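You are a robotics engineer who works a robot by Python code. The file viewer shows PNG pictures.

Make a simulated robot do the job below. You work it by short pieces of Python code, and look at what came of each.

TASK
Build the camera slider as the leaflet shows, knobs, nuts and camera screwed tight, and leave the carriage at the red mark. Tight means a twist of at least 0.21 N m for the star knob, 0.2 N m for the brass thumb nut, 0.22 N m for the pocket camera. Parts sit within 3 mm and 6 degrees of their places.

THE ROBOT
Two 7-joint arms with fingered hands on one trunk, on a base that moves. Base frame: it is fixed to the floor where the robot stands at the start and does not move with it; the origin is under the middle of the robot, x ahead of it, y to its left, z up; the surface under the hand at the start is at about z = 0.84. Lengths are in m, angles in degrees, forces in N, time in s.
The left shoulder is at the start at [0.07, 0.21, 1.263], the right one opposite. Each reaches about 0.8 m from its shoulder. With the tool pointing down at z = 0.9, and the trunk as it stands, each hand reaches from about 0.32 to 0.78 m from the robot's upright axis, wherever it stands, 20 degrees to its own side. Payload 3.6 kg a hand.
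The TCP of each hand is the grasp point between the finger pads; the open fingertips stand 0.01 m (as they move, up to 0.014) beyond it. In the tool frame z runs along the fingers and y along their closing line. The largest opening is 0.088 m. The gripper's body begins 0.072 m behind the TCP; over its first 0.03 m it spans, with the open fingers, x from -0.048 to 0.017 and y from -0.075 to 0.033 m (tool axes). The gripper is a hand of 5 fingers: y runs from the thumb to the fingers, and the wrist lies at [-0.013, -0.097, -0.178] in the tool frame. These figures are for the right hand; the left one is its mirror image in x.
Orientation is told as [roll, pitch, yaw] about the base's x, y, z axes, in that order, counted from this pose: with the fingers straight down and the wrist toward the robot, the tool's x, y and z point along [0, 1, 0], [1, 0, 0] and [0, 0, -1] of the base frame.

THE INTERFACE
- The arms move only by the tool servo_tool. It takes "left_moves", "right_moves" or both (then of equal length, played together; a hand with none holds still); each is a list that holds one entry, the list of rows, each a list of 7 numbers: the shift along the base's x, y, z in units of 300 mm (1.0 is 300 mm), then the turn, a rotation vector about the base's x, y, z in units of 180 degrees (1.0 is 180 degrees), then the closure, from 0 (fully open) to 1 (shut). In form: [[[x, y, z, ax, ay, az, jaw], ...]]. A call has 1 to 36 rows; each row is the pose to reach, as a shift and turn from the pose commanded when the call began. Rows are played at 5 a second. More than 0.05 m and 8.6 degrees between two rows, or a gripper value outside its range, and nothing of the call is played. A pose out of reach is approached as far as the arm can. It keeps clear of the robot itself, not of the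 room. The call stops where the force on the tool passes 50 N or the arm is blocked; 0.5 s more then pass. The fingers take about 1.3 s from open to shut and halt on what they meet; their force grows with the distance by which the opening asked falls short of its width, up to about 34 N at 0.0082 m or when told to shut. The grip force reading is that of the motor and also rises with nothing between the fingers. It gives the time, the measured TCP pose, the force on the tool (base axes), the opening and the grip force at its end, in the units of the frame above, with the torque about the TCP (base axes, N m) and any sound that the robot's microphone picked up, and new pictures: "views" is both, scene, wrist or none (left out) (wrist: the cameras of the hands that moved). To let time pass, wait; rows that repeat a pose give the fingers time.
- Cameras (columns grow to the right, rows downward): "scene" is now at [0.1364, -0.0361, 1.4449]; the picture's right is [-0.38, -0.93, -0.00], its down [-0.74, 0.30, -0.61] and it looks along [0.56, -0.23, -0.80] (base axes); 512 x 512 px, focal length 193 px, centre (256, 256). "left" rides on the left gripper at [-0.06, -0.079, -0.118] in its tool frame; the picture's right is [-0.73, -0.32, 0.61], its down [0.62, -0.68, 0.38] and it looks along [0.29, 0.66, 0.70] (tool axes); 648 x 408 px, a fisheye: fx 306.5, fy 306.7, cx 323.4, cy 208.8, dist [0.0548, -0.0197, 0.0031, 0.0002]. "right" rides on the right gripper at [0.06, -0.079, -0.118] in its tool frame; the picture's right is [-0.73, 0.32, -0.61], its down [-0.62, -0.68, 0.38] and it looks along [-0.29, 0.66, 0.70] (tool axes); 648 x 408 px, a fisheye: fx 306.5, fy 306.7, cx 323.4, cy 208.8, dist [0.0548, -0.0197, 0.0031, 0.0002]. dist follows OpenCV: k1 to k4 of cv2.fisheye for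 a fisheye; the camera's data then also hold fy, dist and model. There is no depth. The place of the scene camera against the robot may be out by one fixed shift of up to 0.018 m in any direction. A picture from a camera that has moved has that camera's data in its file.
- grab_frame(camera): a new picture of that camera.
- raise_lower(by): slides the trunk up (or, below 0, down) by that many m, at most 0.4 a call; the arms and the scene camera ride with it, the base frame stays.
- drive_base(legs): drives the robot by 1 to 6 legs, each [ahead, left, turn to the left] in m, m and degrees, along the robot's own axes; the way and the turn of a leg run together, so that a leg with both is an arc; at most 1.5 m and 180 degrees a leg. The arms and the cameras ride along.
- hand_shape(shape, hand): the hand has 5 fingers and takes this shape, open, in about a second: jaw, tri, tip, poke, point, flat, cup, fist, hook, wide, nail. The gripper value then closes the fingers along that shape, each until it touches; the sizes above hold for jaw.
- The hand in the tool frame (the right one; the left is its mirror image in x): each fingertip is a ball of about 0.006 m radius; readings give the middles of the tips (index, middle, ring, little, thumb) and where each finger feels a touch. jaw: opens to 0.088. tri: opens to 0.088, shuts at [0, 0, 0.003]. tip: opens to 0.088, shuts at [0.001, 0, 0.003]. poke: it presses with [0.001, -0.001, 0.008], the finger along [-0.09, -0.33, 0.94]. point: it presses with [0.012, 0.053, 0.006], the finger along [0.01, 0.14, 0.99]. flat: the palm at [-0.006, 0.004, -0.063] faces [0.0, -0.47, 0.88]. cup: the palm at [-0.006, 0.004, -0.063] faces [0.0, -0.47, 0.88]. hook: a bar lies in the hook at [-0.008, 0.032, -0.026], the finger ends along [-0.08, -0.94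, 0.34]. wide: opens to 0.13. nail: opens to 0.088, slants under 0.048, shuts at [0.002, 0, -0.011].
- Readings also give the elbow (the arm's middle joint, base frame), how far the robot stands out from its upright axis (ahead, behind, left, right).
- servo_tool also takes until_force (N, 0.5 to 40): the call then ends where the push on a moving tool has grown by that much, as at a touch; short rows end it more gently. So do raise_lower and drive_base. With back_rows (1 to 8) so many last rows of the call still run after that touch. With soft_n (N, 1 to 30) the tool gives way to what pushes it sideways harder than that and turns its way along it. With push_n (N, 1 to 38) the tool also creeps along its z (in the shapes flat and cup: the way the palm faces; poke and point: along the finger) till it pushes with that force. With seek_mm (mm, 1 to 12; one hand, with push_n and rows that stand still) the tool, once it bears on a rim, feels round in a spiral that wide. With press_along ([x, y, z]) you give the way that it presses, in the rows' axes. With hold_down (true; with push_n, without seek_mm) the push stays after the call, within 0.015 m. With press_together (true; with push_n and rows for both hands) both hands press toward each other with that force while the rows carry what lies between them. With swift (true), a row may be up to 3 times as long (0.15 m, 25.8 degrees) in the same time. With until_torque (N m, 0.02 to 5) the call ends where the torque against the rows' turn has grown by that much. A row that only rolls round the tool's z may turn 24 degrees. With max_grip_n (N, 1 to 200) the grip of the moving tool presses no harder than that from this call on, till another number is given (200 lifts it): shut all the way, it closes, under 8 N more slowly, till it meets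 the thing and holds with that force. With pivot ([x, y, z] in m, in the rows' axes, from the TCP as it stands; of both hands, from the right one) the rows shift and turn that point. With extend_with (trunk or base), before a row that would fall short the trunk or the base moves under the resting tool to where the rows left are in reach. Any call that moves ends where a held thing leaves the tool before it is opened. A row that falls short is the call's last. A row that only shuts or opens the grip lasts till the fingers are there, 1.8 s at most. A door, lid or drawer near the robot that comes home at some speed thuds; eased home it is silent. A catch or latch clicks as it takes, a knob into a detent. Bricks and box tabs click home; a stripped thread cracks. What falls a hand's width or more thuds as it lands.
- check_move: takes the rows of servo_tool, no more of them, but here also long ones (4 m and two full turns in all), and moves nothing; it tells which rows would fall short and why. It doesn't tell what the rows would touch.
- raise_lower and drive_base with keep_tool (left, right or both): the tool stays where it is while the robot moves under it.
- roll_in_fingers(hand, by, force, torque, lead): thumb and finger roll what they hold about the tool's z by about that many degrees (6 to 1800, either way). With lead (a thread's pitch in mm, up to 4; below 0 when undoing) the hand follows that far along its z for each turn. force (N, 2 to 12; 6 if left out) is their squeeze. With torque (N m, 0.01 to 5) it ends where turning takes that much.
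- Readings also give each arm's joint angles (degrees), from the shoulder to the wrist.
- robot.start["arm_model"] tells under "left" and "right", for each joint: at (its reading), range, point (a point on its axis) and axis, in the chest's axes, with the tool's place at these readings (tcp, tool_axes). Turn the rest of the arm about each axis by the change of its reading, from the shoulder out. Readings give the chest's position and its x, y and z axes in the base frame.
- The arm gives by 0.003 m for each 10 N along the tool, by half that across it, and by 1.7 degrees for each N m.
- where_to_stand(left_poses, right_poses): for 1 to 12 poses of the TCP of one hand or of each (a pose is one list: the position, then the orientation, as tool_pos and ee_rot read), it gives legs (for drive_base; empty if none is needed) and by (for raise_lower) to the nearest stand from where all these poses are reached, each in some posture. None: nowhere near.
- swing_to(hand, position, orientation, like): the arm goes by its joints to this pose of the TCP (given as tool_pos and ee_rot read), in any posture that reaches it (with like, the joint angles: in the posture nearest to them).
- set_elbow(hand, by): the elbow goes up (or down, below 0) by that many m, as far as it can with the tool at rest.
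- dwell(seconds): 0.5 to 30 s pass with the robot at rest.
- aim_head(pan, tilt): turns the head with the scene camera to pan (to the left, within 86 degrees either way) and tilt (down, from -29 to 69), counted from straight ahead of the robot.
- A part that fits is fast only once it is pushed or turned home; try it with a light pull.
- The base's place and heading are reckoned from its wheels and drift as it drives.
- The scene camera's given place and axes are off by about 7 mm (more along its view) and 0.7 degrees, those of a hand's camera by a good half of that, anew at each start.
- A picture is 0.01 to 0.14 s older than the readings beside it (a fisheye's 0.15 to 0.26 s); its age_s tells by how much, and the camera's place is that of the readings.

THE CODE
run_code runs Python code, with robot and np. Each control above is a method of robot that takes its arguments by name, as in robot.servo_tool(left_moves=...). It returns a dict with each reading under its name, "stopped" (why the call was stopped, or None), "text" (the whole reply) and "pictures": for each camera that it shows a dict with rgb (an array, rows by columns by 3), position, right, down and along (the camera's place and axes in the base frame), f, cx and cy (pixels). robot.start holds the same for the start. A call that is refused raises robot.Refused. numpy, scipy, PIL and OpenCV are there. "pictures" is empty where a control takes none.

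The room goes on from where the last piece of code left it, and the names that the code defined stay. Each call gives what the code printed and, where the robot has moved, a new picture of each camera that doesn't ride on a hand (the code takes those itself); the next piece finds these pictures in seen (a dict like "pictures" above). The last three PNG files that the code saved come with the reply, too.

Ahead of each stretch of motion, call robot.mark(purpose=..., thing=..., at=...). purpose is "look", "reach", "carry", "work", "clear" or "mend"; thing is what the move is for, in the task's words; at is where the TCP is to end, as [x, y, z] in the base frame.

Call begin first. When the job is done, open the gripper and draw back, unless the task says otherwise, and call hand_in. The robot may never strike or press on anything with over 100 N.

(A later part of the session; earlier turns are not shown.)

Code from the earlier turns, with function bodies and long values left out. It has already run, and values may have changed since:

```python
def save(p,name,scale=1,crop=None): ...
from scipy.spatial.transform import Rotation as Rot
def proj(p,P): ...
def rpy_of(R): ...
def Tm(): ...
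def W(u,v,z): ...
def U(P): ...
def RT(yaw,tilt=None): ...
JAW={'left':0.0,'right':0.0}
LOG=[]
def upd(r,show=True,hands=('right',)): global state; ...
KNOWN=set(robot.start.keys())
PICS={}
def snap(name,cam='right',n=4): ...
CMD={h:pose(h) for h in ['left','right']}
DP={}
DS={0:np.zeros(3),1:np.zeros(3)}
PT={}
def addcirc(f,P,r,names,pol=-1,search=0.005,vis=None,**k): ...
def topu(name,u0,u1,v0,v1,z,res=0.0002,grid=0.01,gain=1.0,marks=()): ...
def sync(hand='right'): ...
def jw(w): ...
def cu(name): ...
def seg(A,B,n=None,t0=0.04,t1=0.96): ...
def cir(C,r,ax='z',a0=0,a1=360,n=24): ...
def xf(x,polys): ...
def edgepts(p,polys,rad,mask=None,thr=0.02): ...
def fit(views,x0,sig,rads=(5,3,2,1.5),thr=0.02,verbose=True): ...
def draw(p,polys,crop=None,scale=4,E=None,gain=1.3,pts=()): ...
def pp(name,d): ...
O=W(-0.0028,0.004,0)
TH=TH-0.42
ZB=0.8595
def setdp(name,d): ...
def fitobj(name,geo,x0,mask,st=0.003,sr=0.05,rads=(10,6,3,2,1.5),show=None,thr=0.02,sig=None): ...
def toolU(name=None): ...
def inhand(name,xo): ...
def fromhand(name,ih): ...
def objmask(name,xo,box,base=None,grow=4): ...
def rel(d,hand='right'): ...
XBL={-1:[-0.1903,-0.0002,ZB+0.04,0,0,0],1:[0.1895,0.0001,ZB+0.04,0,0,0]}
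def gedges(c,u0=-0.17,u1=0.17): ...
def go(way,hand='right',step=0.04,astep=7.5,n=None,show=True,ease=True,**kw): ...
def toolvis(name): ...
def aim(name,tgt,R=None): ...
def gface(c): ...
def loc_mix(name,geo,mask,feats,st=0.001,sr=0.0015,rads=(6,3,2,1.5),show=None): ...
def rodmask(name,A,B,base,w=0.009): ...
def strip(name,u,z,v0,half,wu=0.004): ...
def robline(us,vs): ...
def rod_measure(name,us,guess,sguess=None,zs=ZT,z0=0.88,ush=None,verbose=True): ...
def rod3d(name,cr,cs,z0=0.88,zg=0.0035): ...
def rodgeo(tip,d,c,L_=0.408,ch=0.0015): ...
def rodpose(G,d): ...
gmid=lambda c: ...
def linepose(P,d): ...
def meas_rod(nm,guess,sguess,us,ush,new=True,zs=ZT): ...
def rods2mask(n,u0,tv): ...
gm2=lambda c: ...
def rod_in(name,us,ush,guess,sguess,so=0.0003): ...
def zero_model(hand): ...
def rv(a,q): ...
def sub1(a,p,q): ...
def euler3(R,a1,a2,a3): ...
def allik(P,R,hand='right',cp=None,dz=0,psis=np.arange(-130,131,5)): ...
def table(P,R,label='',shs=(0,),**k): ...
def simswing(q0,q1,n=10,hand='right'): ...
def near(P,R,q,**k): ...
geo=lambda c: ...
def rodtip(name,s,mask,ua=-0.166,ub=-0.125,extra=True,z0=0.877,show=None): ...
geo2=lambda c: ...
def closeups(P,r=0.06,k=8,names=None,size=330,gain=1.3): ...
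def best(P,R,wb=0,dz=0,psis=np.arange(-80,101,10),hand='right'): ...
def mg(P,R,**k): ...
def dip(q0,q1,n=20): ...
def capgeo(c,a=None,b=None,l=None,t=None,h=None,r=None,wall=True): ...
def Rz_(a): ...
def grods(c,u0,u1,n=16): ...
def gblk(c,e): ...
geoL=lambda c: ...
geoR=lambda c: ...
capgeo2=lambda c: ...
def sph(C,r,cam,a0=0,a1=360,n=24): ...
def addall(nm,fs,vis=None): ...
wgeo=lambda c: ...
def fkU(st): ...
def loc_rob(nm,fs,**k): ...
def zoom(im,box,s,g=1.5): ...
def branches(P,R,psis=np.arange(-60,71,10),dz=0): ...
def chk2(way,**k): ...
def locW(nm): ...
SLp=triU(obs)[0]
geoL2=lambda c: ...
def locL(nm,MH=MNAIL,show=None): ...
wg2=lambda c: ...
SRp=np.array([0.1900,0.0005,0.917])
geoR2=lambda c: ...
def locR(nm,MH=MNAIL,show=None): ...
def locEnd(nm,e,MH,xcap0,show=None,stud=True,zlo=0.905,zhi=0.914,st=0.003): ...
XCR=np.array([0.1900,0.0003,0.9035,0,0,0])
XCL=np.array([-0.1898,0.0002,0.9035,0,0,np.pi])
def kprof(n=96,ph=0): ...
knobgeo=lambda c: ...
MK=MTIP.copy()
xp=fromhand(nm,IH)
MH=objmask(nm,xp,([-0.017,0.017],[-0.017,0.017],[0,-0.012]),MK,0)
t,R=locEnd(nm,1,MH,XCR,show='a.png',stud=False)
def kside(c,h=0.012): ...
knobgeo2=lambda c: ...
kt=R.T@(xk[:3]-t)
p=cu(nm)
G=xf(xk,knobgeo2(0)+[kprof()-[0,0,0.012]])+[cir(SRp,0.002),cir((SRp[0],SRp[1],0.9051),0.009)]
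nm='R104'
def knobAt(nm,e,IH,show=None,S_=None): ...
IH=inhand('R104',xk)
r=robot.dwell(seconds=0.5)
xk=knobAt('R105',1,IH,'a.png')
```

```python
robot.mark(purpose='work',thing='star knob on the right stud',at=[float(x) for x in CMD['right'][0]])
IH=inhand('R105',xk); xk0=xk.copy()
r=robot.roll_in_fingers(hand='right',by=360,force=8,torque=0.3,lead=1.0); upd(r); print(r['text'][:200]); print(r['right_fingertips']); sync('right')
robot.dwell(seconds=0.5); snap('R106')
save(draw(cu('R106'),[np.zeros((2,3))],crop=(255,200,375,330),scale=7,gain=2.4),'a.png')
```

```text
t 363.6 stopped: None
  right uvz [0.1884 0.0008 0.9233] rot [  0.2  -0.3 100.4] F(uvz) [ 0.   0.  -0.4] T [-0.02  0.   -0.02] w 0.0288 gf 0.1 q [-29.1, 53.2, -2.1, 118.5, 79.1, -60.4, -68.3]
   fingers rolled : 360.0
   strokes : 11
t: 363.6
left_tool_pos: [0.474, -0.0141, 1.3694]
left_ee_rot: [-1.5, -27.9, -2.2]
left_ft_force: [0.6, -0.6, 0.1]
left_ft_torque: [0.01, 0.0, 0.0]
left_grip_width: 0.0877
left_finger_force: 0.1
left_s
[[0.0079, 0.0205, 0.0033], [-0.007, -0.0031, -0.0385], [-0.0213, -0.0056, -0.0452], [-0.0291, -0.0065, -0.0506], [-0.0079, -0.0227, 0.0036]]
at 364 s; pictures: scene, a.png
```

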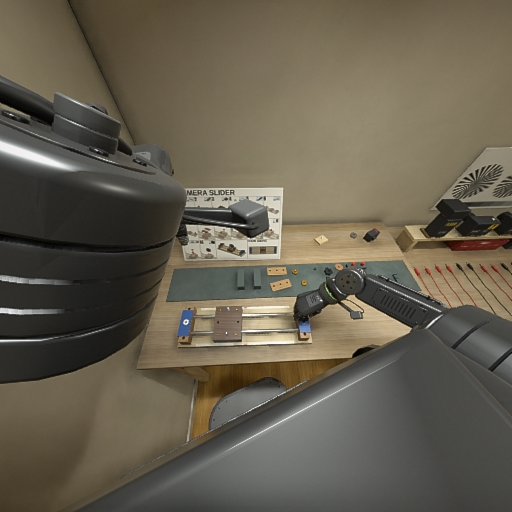

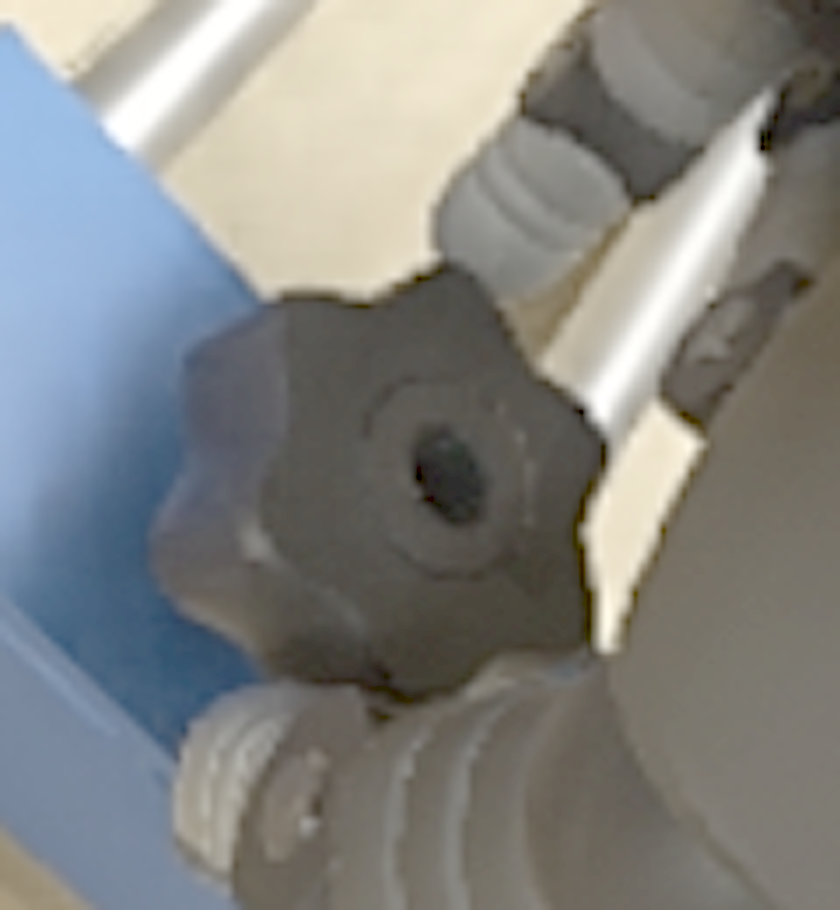

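```python
def knobZ(nm,e,z0=0.925,MH=None,show=None,loc=True):
    S_=SRp if e==1 else SLp; MH=MK if MH is None else MH
    if loc:
        DP.pop(nm,None); M=objmask(nm,np.r_[S_[:2],z0,0,0,0],([-0.017,0.017],[-0.017,0.017],[0,-0.012]),MH,0)
        t,R=locEnd(nm,e,M,XCR if e==1 else XCL,stud=False); print('tool',t)
    p=cu(nm); g=np.sqrt(p['rgb'].astype(np.float32)/255); bestx=None
    for ph in np.arange(0,60,6):
        for z in (z0-0.002,z0,z0+0.002):
            x=np.r_[S_[:2],z,0,0,np.radians(ph)]; Q,N,ok=edgepts(p,xf(x,[kprof()]),2,MH,0.01); e_=np.abs(((proj(p,xf(x,[kprof()])[0])-Q)*N).sum(1)); sc=(ok&(e_<1)).sum()
            if bestx is None or sc>bestx[0]: bestx=(sc,x)
    xk=fitobj(nm,knobgeo2,bestx[1],MH,sig=[0.0002,0.0002,0.002,0.003,0.003,0.1],rads=(3,2,1.5),thr=0.006)
    if show: save(draw(p,xf(xk,knobgeo2(0)+[kprof()-[0,0,0.012]]),crop=(255,215,355,315),scale=8,gain=2.6),show)
    return xk
xa=knobZ('R105',1,0.9265,loc=False); xb=knobZ('R106',1,0.9255,show='a.png')
```

```text
fit n 52 med|e| 0.35 inl 0.77
 obj mm [189.9    0.42 925.65] deg [-0.07 -0.03 40.35] sd [0.18 0.11 0.25] [0.17 0.17 0.73]
fit n 287 med|e| 0.21 inl 0.90
 cam [ 0.32 -0.55 -1.94] [-0.07  0.31 -0.17] cap [189.91  -0.23 903.57] -0.28 sd [0.26 0.22 0.21]
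tool [0.1882 0.     0.9239]
fit n 60 med|e| 0.37 inl 0.73
 obj mm [189.88   0.49 924.2 ] deg [-0.07 -0.05 28.54] sd [0.17 0.1  0.24] [0.16 0.17 0.61]
at 364 s; pictures: a.png
```

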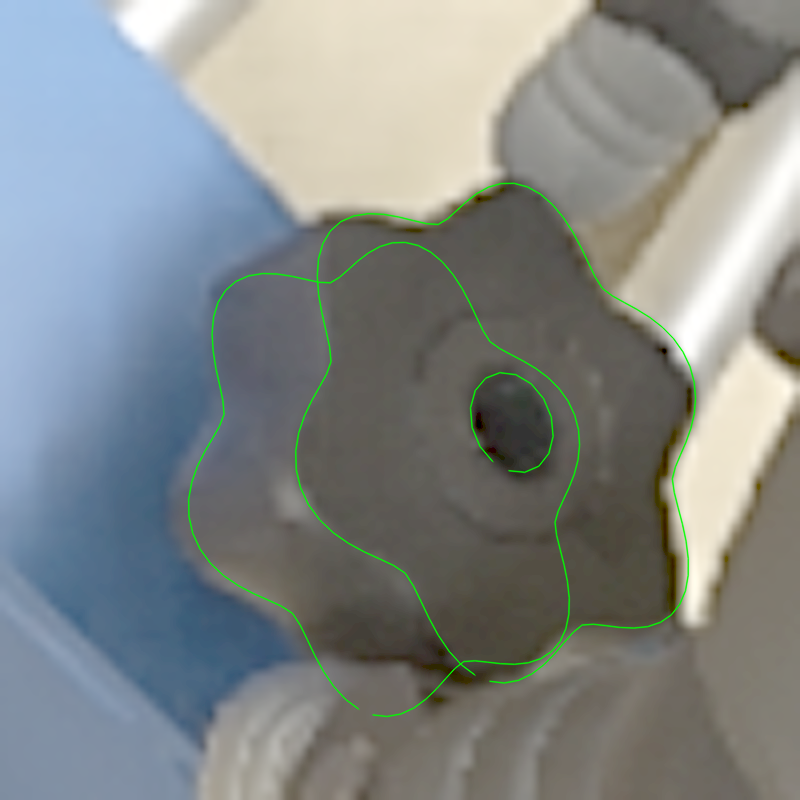

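```python
r=robot.roll_in_fingers(hand='right',by=900,force=8,torque=0.3,lead=1.25); upd(r); print(r['right_fingertips']); sync('right')
robot.dwell(seconds=0.5); snap('R107'); xb=knobZ('R107',1,0.9235,show='a.png')
```

```text
t 434.5 stopped: None
  right uvz [0.186  0.0019 0.9204] rot [ 0.2  0.8 19.5] F(uvz) [ 0.1 -2.1  0.6] T [-0.02  0.02  0.01] w 0.0356 gf 0.1 q [-42.1, 11.7, 7.7, 134.1, 11.3, -56.3, 4.6]
   left_mean force : [0.09, 0.08, -0.21]
   right_mean force : [-0.64, -1.55, -0.24]
   right_touch : [None, None, None, None, [0.002, -0.0197, 0.0035]]
   fingers rolled : 892.0
   strokes : 22
[[0.0, 0.0237, 0.0032], [-0.007, -0.0029, -0.0394], [-0.0206, -0.0057, -0.0456], [-0.03, -0.007, -0.0522], [-0.001, -0.0251, 0.0036]]
fit n 63 med|e| 0.47 inl 0.59
 cam [ 2.38  3.65 -8.44] [ 0.06  0.   -0.33] cap [189.67   0.3  903.49] -0.19 sd [0.31 0.35 0.61]
tool [0.1882 0.0065 0.913 ]
fit n 34 med|e| 0.53 inl 0.62
 obj mm [190.06   0.49 924.52] deg [ 0.    0.   45.35] sd [0.11 0.19 0.28] [0.17 0.17 1.01]
at 435 s; pictures: scene, a.png
```

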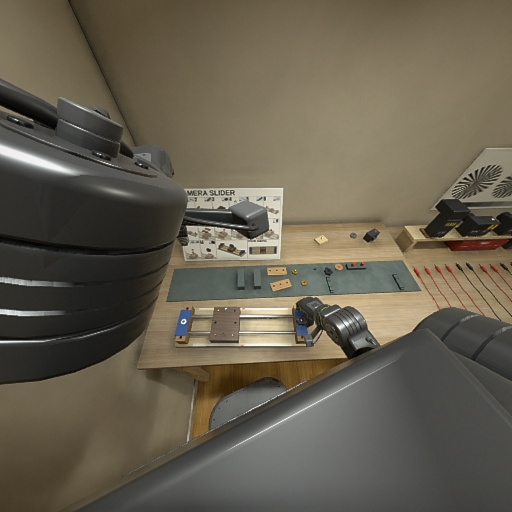

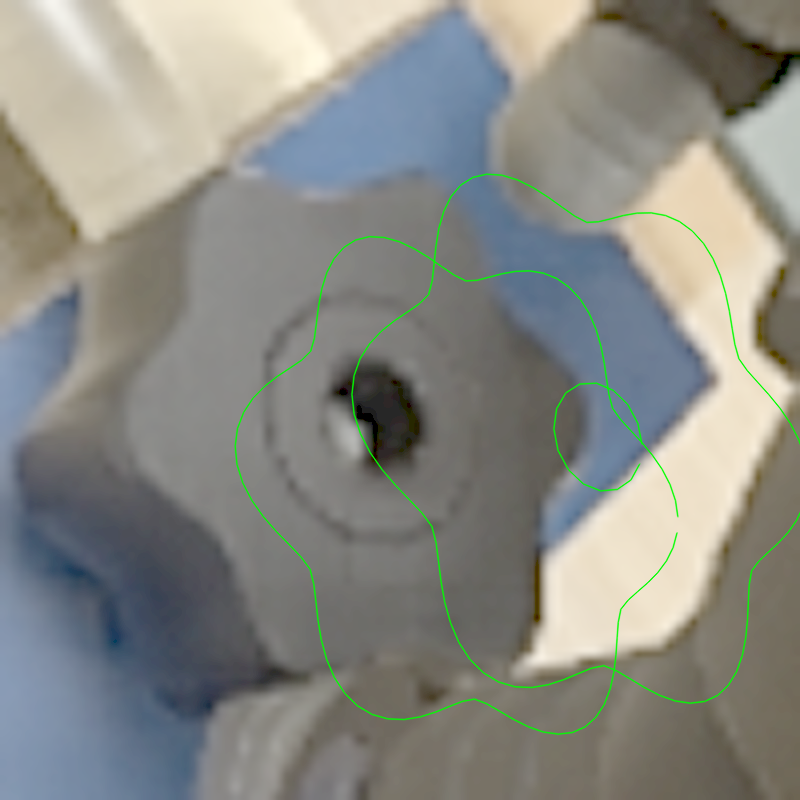

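```python
print([ (k,v) for k,v in LOG[-1].items() if k not in KNOWN and k!='text'])
print(LOG[-1]['text'][-900:])
snap('S107','scene',8); save(PICS['R107'],'b.png',2)
save(np.vstack([topu('S76',-0.27,0.28,-0.10,0.10,0.8595,res=0.0005,grid=0.05),topu('S107',-0.27,0.28,-0.10,0.10,0.8595,res=0.0005,grid=0.05)]),'a.png')
```

```text
[('left_mean force', [0.09, 0.08, -0.21]), ('right_mean force', [-0.64, -1.55, -0.24]), ('right_touch', [None, None, None, None, [0.002, -0.0197, 0.0035]]), ('fingers rolled', 892.0), ('strokes', 22)]
w: [0.3053, 0.26, 1.6294]
right_tool_pos: [0.3814, -0.2597, 0.9204]
right_ee_rot: [0.2, 0.8, -1.2]
right_ft_force: [-2.0, 0.7, 0.6]
right_mean force: [-0.64, -1.55, -0.24]
right_ft_torque: [0.02, 0.01, 0.01]
right_grip_width: 0.0356
right_finger_force: 0.1
right_shape: tip
right_fingertips: [[0.0, 0.0237, 0.0032], [-0.007, -0.0029, -0.0394], [-0.0206, -0.0057, -0.0456], [-0.03, -0.007, -0.0522], [-0.001, -0.0251, 0.0036]]
right_touch: [-, -, -, -, [0.002, -0.0197, 0.0035]]
right_joint angles: [-42.1, 11.7, 7.7, 134.1, 11.3, -56.3, 4.6]
right_elbow: [-0.0058, -0.2764, 1.118]
trunk travel left (down, up): [-0.893, 0.047]
robot x, y, heading: [0.1011, 0.0006, 0.2]
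stands out: [0.424, 0.267, 0.336, 0.333]
chest position: [0.1028, -0.001, 1.3566]
chest axes: [[1.0, -0.0001, -0.0004], [0.0001, 1.0, 0.0005], [0.0004, -0.0005, 1.0]]
head pan, tilt: [-22.2, 52.6]
fingers rolled: 892.0
strokes: 22
at 435 s; pictures: b.png, a.png
```

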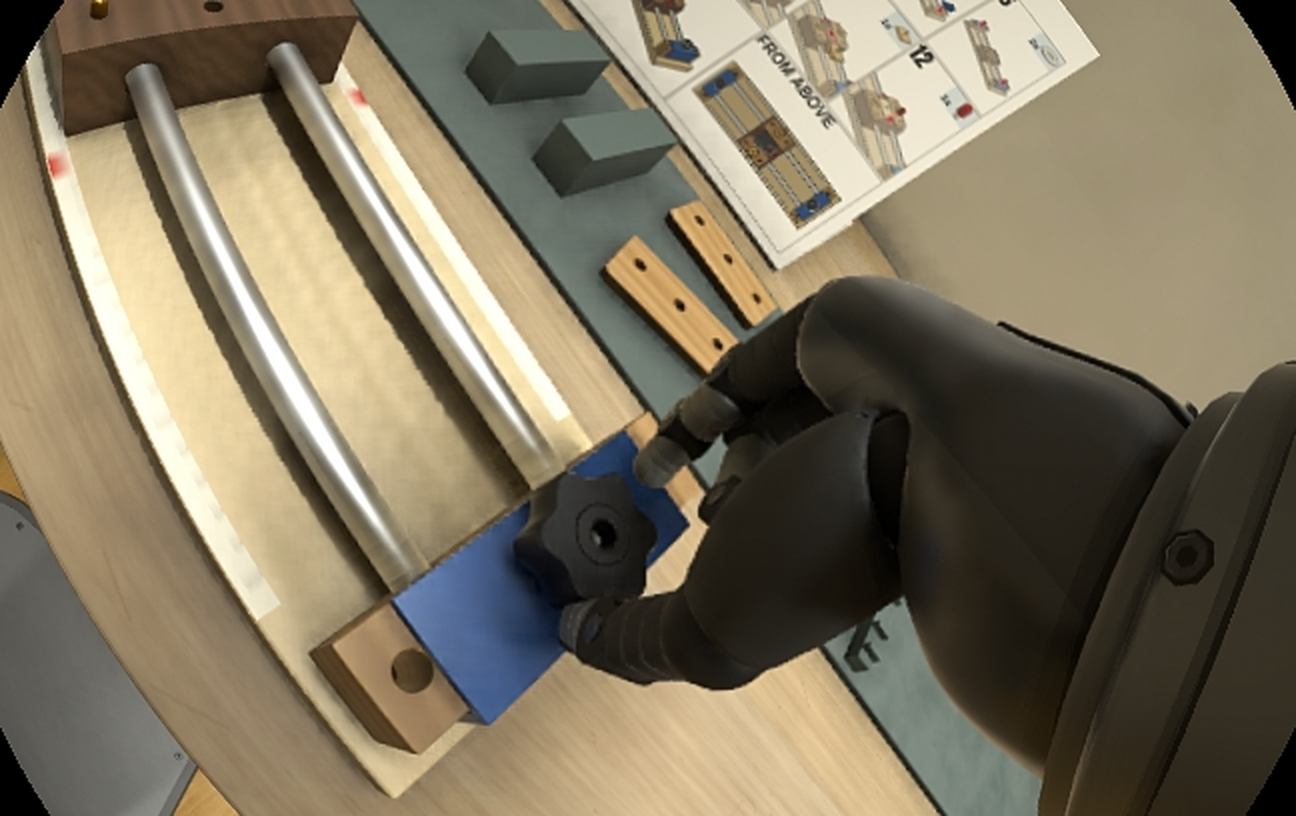

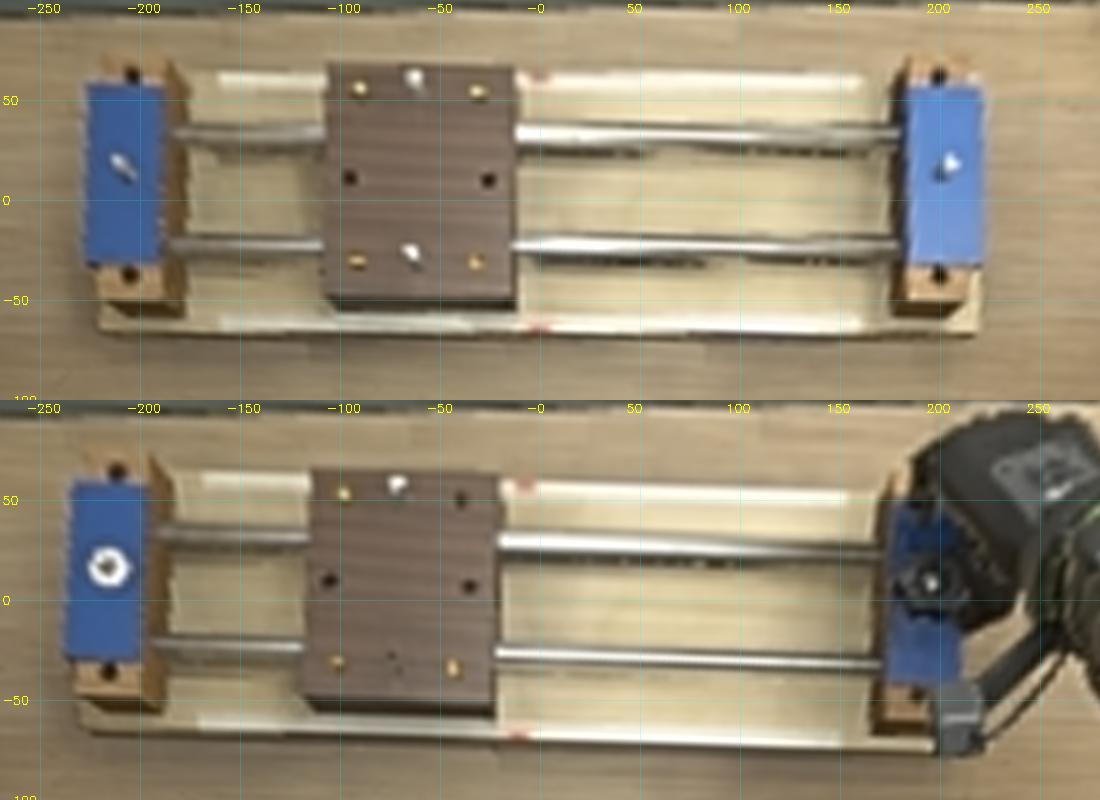

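```python
print(O,TH,DS)
nm='R107'; DP.pop(nm,None); vis=[]; fs=[]
for f in('s1a','s1b','s1c','s2a','s2b','s2c'):
    addcirc(f,PT[f],0.0031,[nm],vis=vis,search=0.005); fs.append(f)
loc_rob(nm,fs,st=0.001,sr=0.0015); print(toolvis(nm)[0],toolU(nm)[0])
def gfull(c):
    G=gblk(c,1)[:6]+gedges(c,0.0,0.17)[:4]+[seg((0.17,-0.0645,ZB),(0.2197,-0.0645,ZB),12)]+grods(c,0.0,0.16,30)+xf(XCR,capgeo(c)[:4])
    return G
MB=objmask(nm,np.r_[0.181,-0.009,0.924,0,0,0],([-0.017,0.017],[-0.017,0.017],[0,-0.012]),MK,2)
xb=fitobj(nm,gfull,np.array([-0.009,-0.004,0,0,0,np.radians(-1.5)]),MB,sig=[0.005,0.005,0.001,0.001,0.001,0.02],rads=(10,6,4,3,2,1.5),show='a.png')
```

```text
[ 0.4452 -0.085   0.    ] -20.66 {0: array([-0.001 ,  0.0015,  0.0004]), 1: array([0., 0., 0.])}
 loc [ 0.46 -1.06 -0.7 ] [-0.02 -0.02 -0.04] res 1.58
  drop s1a 1.61
 loc [ 0.47 -0.56 -0.77] [-0.03 -0.   -0.05] res 0.61
[0.1859 0.0022 0.9206] [0.186  0.0019 0.9204]
fit n 403 med|e| 0.43 inl 0.76
 obj mm [-9.3  -0.32  0.61] deg [ 0.2  -0.03 -1.61] sd [0.79 0.65 0.13] [0.04 0.05 0.03]
at 435 s; pictures: a.png
```

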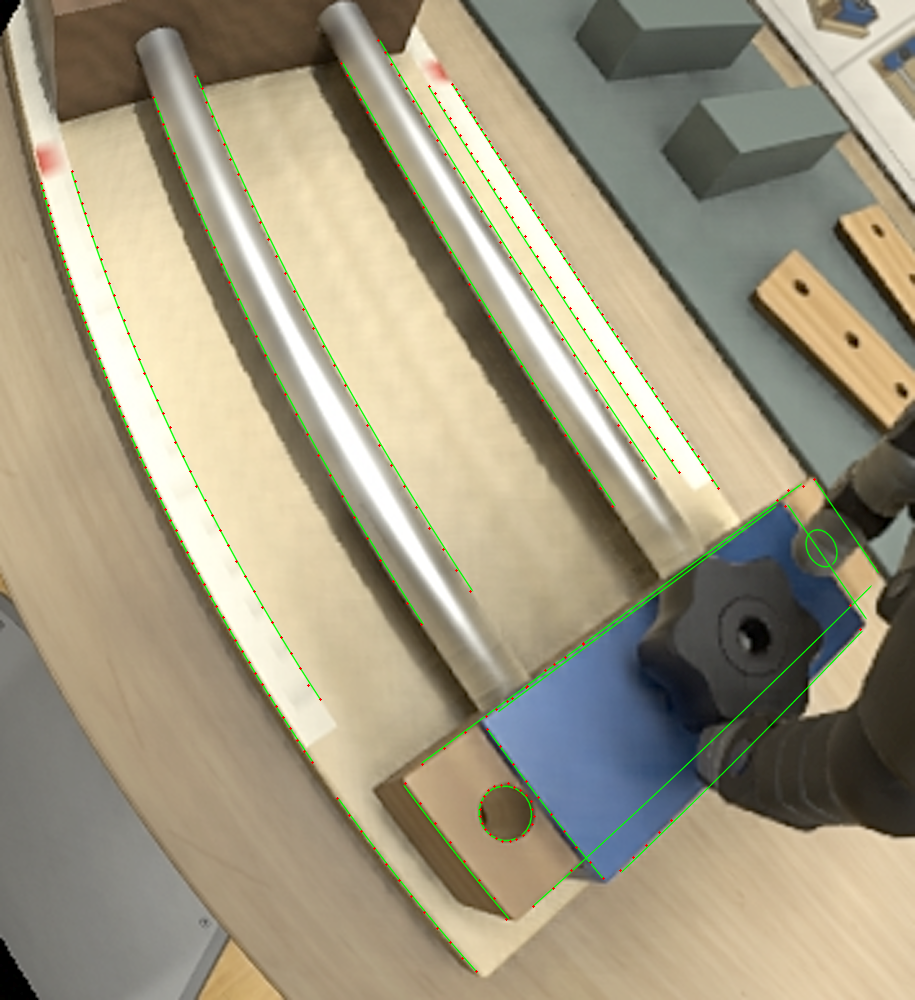

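```python
FR=[(O.copy(),TH)]
def reframe(du,dv,dyaw):
    global O,TH
    O=W(du,dv,0); TH=TH+dyaw; FR.append((O.copy(),TH)); print('frame',O,TH)
reframe(-0.0098,-0.0034,-1.61)
def locEnd2(nm,e,MH,show=None,st=0.003,obj=None,rads=(8,5,3,2,1.5)):
    """general view of an end: block, cap, rods, board edges"""
    DP.pop(nm,None); xcap0=XCR if e==1 else XCL; c0=cu(nm)['position']
    if obj is not None: MH=objmask(nm,obj[0],obj[1],MH,obj[2])
    M=objmask(nm,xcap0,([-0.015,0.0195],[-0.042,0.042],[0,-0.004]),MH,1); M=objmask(nm,xcap0,([0.015,0.0195],[-0.042,0.042],[0,-0.031]),M,1)
    xb_=np.array(XBL[e]); M2=objmask(nm,xb_,([-0.015,0.015],[-0.058,0.058],[0,-0.04]),M,2)
    ua,ub=(0.02,0.17) if e==1 else (-0.17,-0.125)
    def gb(c):
        G=gblk(c,e)[:6]
        for su in(-1,1):
            for sv in(-1,1):
                X_=xb_[0]+su*0.015; Y_=xb_[1]+sv*0.058; fu=(c0[0]-X_)*su>0.004; fv=(c0[1]-Y_)*sv>0.004
                if fu or fv: G.append(seg((X_,Y_,0.8995),(X_,Y_,ZB),10))
        return G
    def gr(c): return gedges(c,ua,ub)[:4]+grods(c,ua,ub,24)+[seg((e*0.2197,-0.0645,ZB),(e*0.2197,0.0645,ZB),24),seg((e*0.17,-0.0645,ZB),(e*0.2197,-0.0645,ZB),12)]
    def gc(x,c):
        xc_=xcap0+np.r_[x[6:9],0,0,x[9]]; cl=Rot.from_rotvec(xcap0[3:]).as_matrix().T@(c0-xcap0[:3]); G=capgeo(c)[:4]
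        if cl[0]>0.03: G=G+[seg((0.0195,-0.042,-0.031),(0.0195,0.042,-0.031),24)]
        return xf(xc_,G)
    cf=lambda x:pp(nm,x[:6])
    x,sd,E=fit([(cf,lambda x,c:gb(c),M),(cf,lambda x,c:gr(c),M2),(cf,gc,MH)],np.zeros(10),[st]*3+[0.002,0.002,0.004]+[0.0004,0.0004,0.0002,0.01],rads=rads); setdp(nm,x[:6])
    print(' cam',(x[:3]*1000).round(2),np.degrees(x[3:6]).round(2),'cap',((xcap0[:3]+x[6:9])*1000).round(2),np.degrees(x[9]).round(2),'sd',(sd[:3]*1000).round(2))
    if show:
        p=cu(nm); c=p['position']; save(draw(p,gb(c)+gr(c)+gc(x,c),E=[np.concatenate(a) for a in zip(*E)],crop=(100,128,400,408),scale=3.6),show)
    return toolvis(nm)
KB=lambda e,z=0.924:(np.r_[(SRp if e==1 else SLp)[:2],z,0,0,0],([-0.017,0.017],[-0.017,0.017],[0,-0.012]),1)
t,R=locEnd2('R107',1,MK,show='b.png',obj=KB(1)); print(t)
xb=knobZ('R107',1,0.9235,show='a.png',loc=False); print(R.T@(xb[:3]-t)*1000)
```

```text
frame [ 0.4455 -0.0746  0.    ] -22.27
fit n 397 med|e| 0.24 inl 0.89
 cam [ 0.6   0.98 -0.47] [-0.57  0.08 -0.03] cap [189.44   0.6  903.57] 0.08 sd [0.22 0.18 0.19]
[0.1953 0.0116 0.92  ]
fit n 77 med|e| 0.28 inl 0.82
 obj mm [189.87   0.76 922.35] deg [-0.14  0.08  0.48] sd [0.06 0.17 0.25] [0.16 0.17 0.48]
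[ 9.0167 -8.1658 -2.1148]
at 435 s; pictures: b.png, a.png
```

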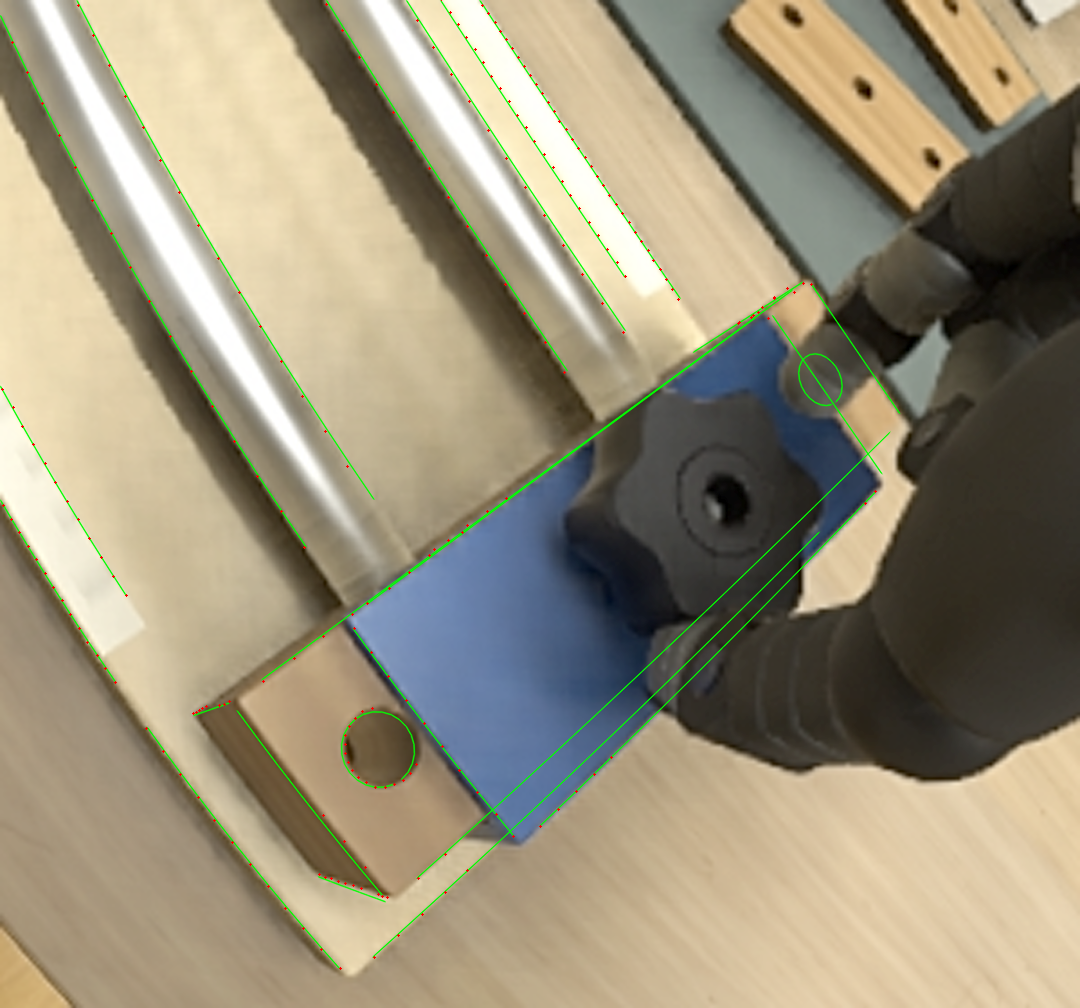

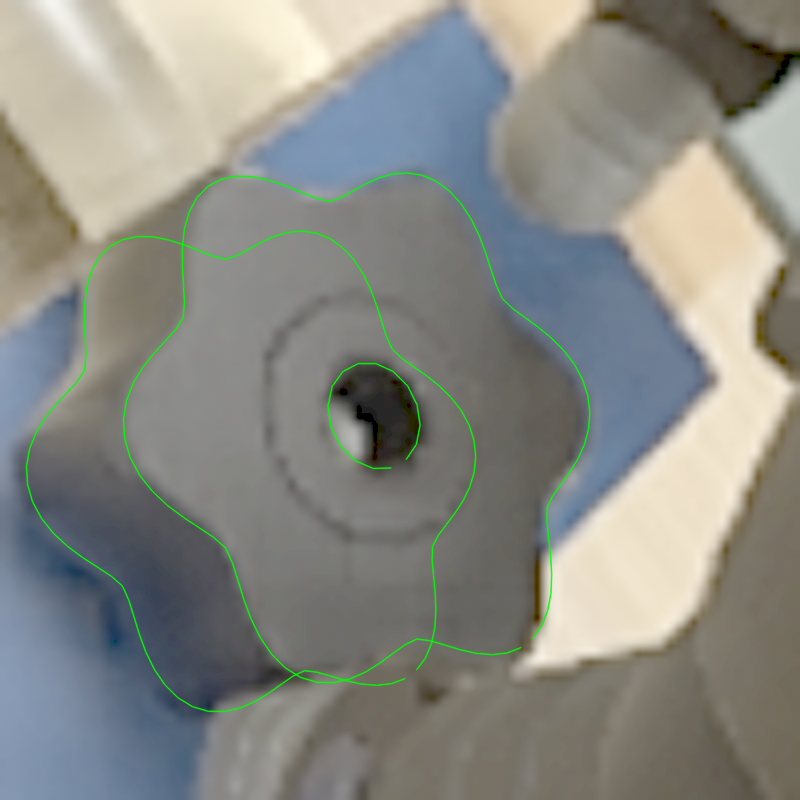

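```python
print({k:U(v).round(4).tolist() for k,v in PT.items()})
p=snap('R108'); s=snap('S_a','scene')
save(zoom(p['rgb'],(0,0,648,408),1.6,1.4),'a.png'); save(zoom(s['rgb'],(0,0,512,512),2,1.0),'b.png')
```

```text
{'An': [-0.2716, 0.1251, 0.8858], 'Am': [-0.2738, 0.1717, 0.8859], 'Af': [-0.2761, 0.2187, 0.8855], 'Bn': [-0.2122, 0.1278, 0.8851], 'Bm': [-0.2142, 0.1746, 0.8853], 'Bf': [-0.2163, 0.2212, 0.8856], 'Cn': [-0.1118, 0.1502, 0.8818], 'Cf': [-0.1046, 0.216, 0.8812], 'cap1': [-0.0144, 0.1831, 0.8808], 'cap2': [0.0503, 0.186, 0.8807], 'lf0': [-0.2454, 0.3317, 0.9239], 'lf1': [-0.2316, 0.2964, 0.8634], 'lf2': [-0.205, 0.3321, 0.9238], 'lf3': [-0.1792, 0.3321, 0.9241], 'lf4': [-0.1582, 0.3159, 0.8946], 'lf5': [-0.1376, 0.333, 0.9234], 'lf6': [-0.1581, 0.3007, 0.8679], 'lf7': [-0.102, 0.3272, 0.9127], 'lf8': [-0.0581, 0.3203, 0.8994], 'lf9': [-0.0166, 0.3101, 0.8814], 'lf10': [0.0201, 0.3381, 0.9278], 'lf12': [0.0245, 0.3156, 0.8879], 'lf13': [0.078, 0.3165, 0.888], 'lf14': [-0.1505, 0.3572, 0.9657], 'lf15': [-0.1135, 0.3779, 0.9993], 'lf16': [-0.0466, 0.3784, 0.9988], 'lf18': [-0.2063, 0.3755, 0.9976], 'lf19': [-0.0929, 0.4012, 1.0386], 'lf20': [-0.0262, 0.3983, 1.0326], 'lf21': [-0.1395, 0.4178, 1.0684], 'lf22': [-0.0723, 0.4181, 1.0674], 'cFL': [-0.2117, 0.0626, 0.8585], 'cNL': [-0.2082, -0.0662, 0.8587], 'cFR': [0.2268, 0.0737, 0.859], 'cNR': [0.2303, -0.0535, 0.8583], 'sL': [-0.1796, -0.0012, 0.9178], 'sR': [0.1994, 0.0086, 0.9176], 'dFL': [-0.182, 0.0457, 0.8679], 'dNL': [-0.1802, -0.049, 0.8674], 'dFR': [0.1979, 0.0559, 0.8682], 'dNR': [0.2009, -0.0382, 0.8668], 'mat': [-0.2963, 0.0971, 0.8429], 'redF': [0.0075, 0.0663, 0.86], 'redN': [0.0112, -0.0579, 0.8592], 'nut1': [0.2091, 0.2247, 0.8571], 'nut2': [0.2389, 0.172, 0.8571], 'knob1': [0.3475, 0.2226, 0.8632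], 's1a': [0.116, 0.1579, 0.8523], 's1b': [0.1434, 0.1656, 0.8539], 's1c': [0.1706, 0.1736, 0.8542], 's2a': [0.1049, 0.2296, 0.8541], 's2b': [0.133, 0.2308, 0.854], 's2c': [0.1611, 0.2318, 0.8541], 'pin1': [0.4527, 0.2461, 0.8817], 'cork': [0.399, 0.2439, 0.8598], 'wash1': [0.2981, 0.2429, 0.8545], 'wash2': [0.6443, 0.2448, 0.8458], 'knob2': [0.5463, 0.2457, 0.8632], 'pin2': [0.494, 0.2524, 0.8817], 'spacer': [0.5239, 0.4338, 0.857]}
at 435 s; pictures: a.png, b.png
```

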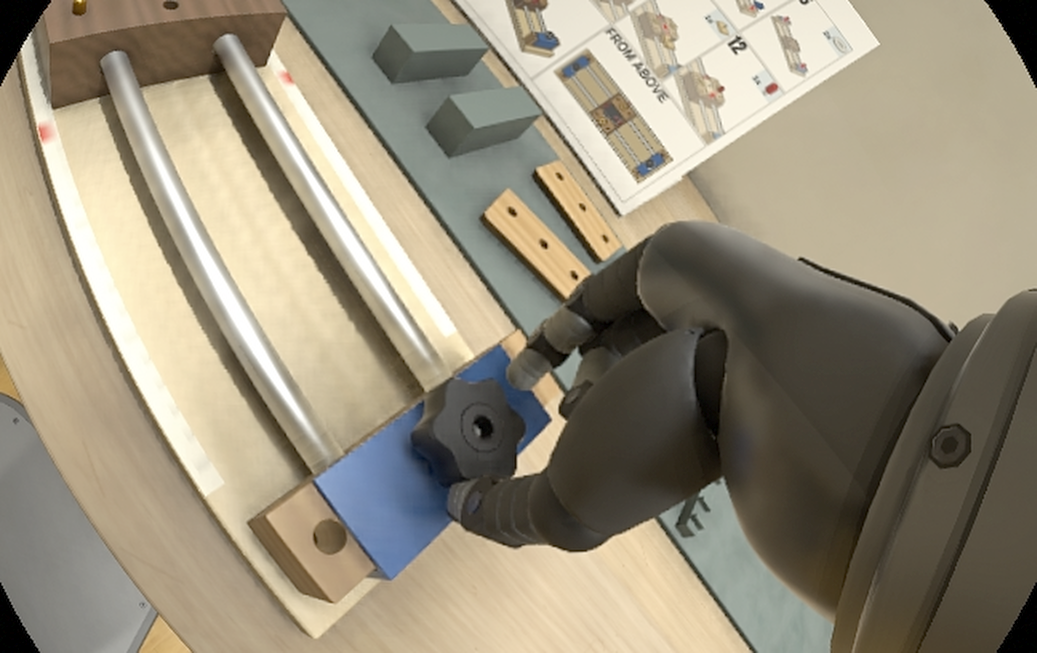

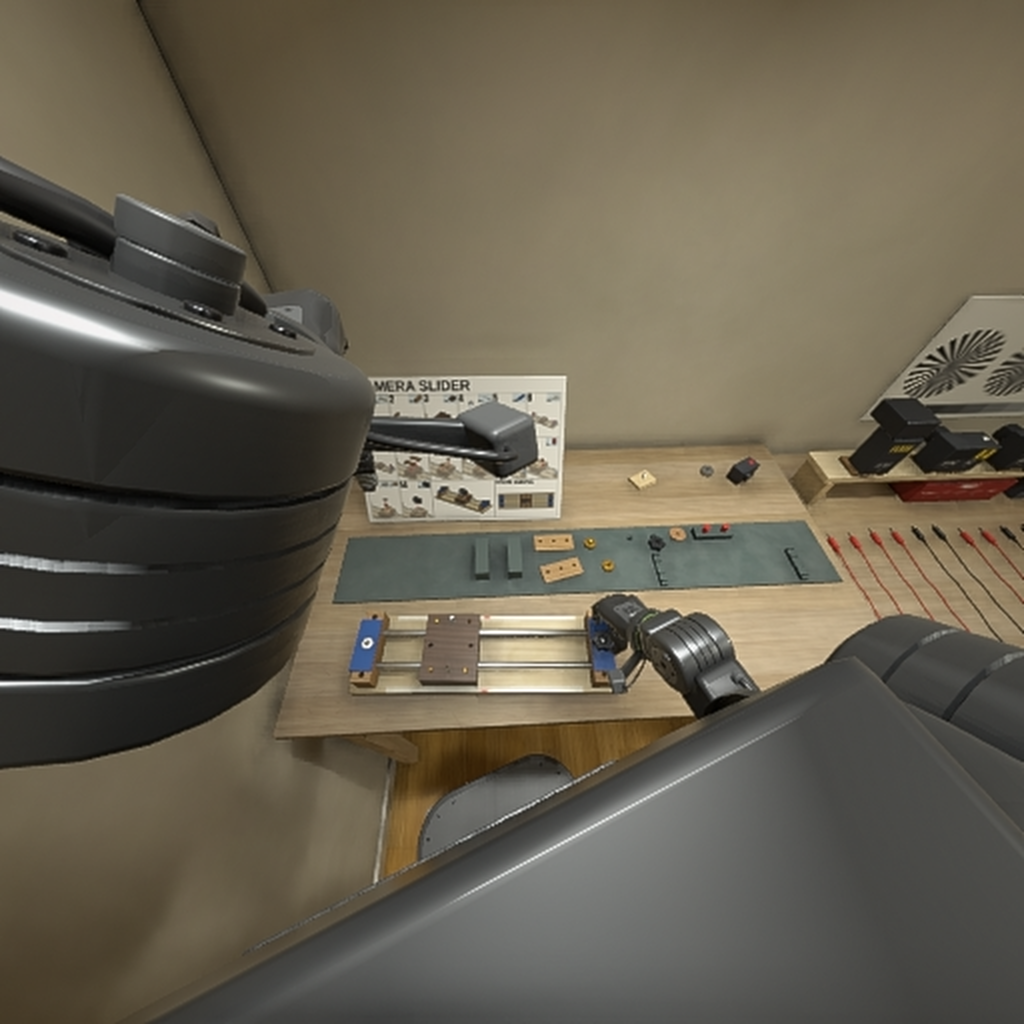

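```python
t,R=locEnd2('R108',1,MK,obj=KB(1)); print(t, rpy_of(R), toolU('R108')[0])
xk=knobZ('R108',1,0.9224,loc=False); ph=np.degrees(xk[5])%60; print('lobe phase',ph)
Rg=RT(60+((ph+30)%60-30)); tgt=SRp*[1,1,0]+[0,0,0.9203]-(Tm().T@Rg)@np.array([0.0005,-0.0015,0])
pos,Rc=aim('R108',tgt,Rg); print(U(pos))
JAW['right']=jw(0.0356)
way=[(None,None,jw(0.05)),(pos,Rc,None)]
chk2(way+[(pos,Rz_(-45)@Rc,None)],astep=7.5)
```

```text
fit n 397 med|e| 0.25 inl 0.86
 cam [ 0.58  0.98 -0.55] [-0.57  0.07 -0.03] cap [189.43   0.59 903.58] 0.08 sd [0.21 0.18 0.19]
[0.1953 0.0116 0.9199] [  0.4759   1.3354 111.108 ] [0.1956 0.0108 0.9204]
fit n 78 med|e| 0.28 inl 0.79
 obj mm [189.86   0.77 922.29] deg [-0.14  0.07  0.49] sd [0.06 0.17 0.25] [0.16 0.17 0.47]
lobe phase 0.48535904220702036
[0.1891 0.0012 0.9207]
13 every row is in reach
at 435 s; pictures: scene
```

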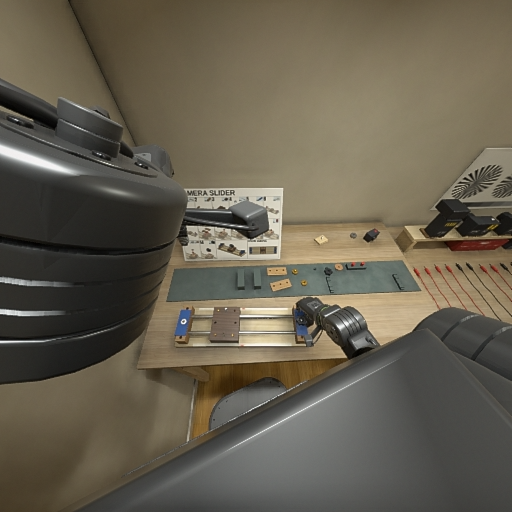

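```python
robot.mark(purpose='reach',thing='star knob (right)',at=[float(x) for x in pos])
go([(None,None,jw(0.05)),(pos,Rc,None)],max_grip_n=25)
robot.dwell(seconds=0.5); snap('R109')
t,R=locEnd2('R109',1,MK,obj=KB(1)); print(t, rpy_of(R), toolU('R109')[0])
xk=knobZ('R109',1,0.9224,loc=False); print('knob in tool',R.T@(xk[:3]-t)*1000)
save(zoom(PICS['R109']['rgb'],(180,130,440,370),3.5,1.8),'a.png')
```

```text
t 437.9 stopped: None
  right uvz [0.1895 0.0003 0.921 ] rot [-0.1 -1.  60.7] F(uvz) [0.6 0.7 0.3] T [-0.03  0.01 -0.02] w 0.0496 gf 0.0 q [-43.7, 44.5, 2.1, 128.9, 44.5, -41.9, -19.1]
   right joints allow a turn about the tool's z of : [60.0, -220.0]
  err mm [ 0.4 -0.8  0.3] deg [0.08 0.49 0.22] chest z 1.3575 elbow [ 0.4793 -0.2393  1.1788]
fit n 374 med|e| 0.30 inl 0.83
 cam [-0.7   1.27 -1.82] [-0.23  0.23 -0.02] cap [189.68   0.14 903.54] -0.38 sd [0.19 0.19 0.24]
[0.1885 0.0022 0.9193] [  0.1582  -0.9615 150.5386] [0.1895 0.0003 0.921 ]
fit n 53 med|e| 0.29 inl 0.79
 obj mm [189.87   0.46 921.6 ] deg [-0.02 -0.01 60.32] sd [0.11 0.17 0.24] [0.16 0.17 0.66]
knob in tool [ 0.825  -2.0307 -2.3079]
at 438 s; pictures: scene, a.png
```

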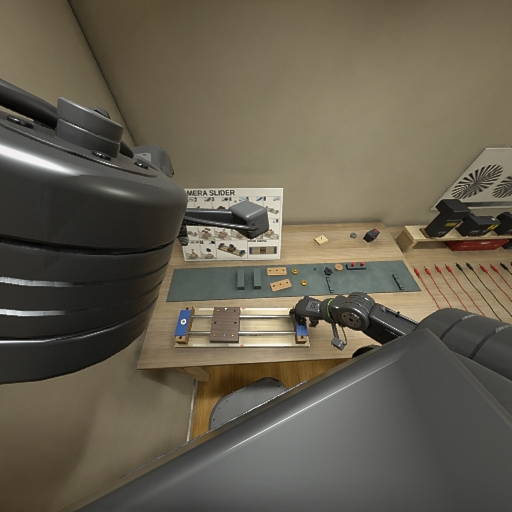

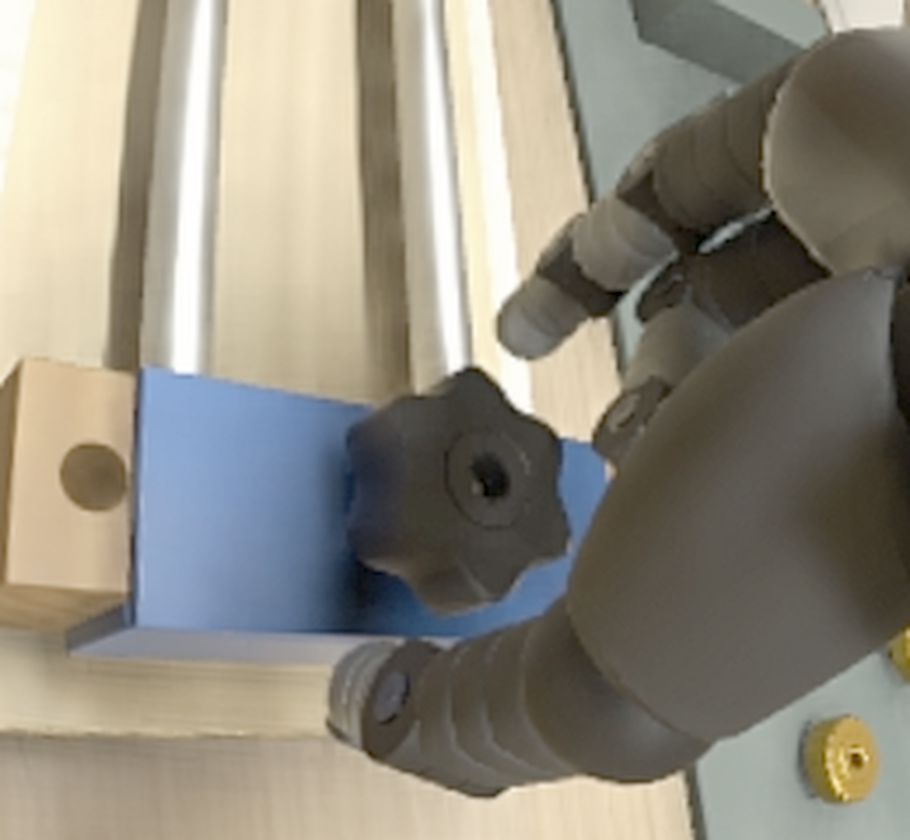

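```python
robot.mark(purpose='work',thing='star knob (right)',at=[float(x) for x in CMD['right'][0]])
r=go([(None,None,1.0)],max_grip_n=25); print(r['right_fingertips'],r['right_touch'])
T0=np.array(r['right_ft_torque'])
r=go([(None,Rz_(-30)@CMD['right'][1],1.0)],astep=2.0,ease=False,until_torque=0.28); print(r['right_fingertips'],r['right_touch']); print(r['text'][:400])
snap('R110'); save(zoom(PICS['R110']['rgb'],(180,130,440,370),3.5,1.8),'a.png')
```

```text
t 440.1 stopped: None
  right uvz [0.1892 0.0002 0.9205] rot [-0.1 -0.9 60.7] F(uvz) [ 0.7  0.4 -0.1] T [0.   0.02 0.06] w 0.025 gf 25.4 q [-43.6, 44.4, 2.0, 128.8, 44.4, -41.9, -19.1]
   left_mean force : [0.12, -0.13, -0.11]
   right_mean force : [-0.18, -0.1, -0.07]
   right_touch : [[0.0009, 0.0137, 0.0024], None, None, None, [-0.0003, -0.0158, 0.003]]
   right joints allow a turn about the tool's z of : [60.0, -220.0]
  err mm [ 0.1 -0.9 -0.2] deg [0.03 0.4  0.22] chest z 1.3575 elbow [ 0.48   -0.2379  1.1789]
[[0.0004, 0.0166, 0.0036], [-0.0066, -0.0028, -0.043], [-0.0216, -0.0067, -0.0486], [-0.0307, -0.0071, -0.0544], [-0.0008, -0.0198, 0.0021]] [[0.0009, 0.0137, 0.0024], None, None, None, [-0.0003, -0.0158, 0.003]]
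t 444.0 stopped: stopped in row 12 (right hand): the held thing left the tool; the commanded pose is now the measured one
  right uvz [0.1863 0.0018 0.9202] rot [-0.2 -1.  39.4] F(uvz) [-5.4  1.3 -0.4] T [ 0.02 -0.    0.02] w 0.0151 gf 25.1 q [-44.5, 24.7, 5.6, 132.7, 24.9, -48.9, -5.9]
   right joints allow a turn about the tool's z of : [30.0, -240.0]
   stopped in row 12 (right hand) : the held thing left the tool; the commanded pose is now the measured one
  (CMD reset to measured)
  err mm [-2.8  0.7 -0.5] deg [0.34 0.33 8.92] chest z 1.3578 elbow [ 0.4181 -0.31    1.1403]
Traceback (most recent call last):
  File "code195", line 4, in <module>
    r=go([(None,Rz_(-30)@CMD['right'][1],1.0)],astep=2.0,ease=False,until_torque=0.28); print(r['right_fingertips'],r['right_touch']); print(r['text'][:400])
                                                                                                                    ~^^^^^^^^^^^^^^^
KeyError: 'right_touch'
at 444 s; pictures: scene
```

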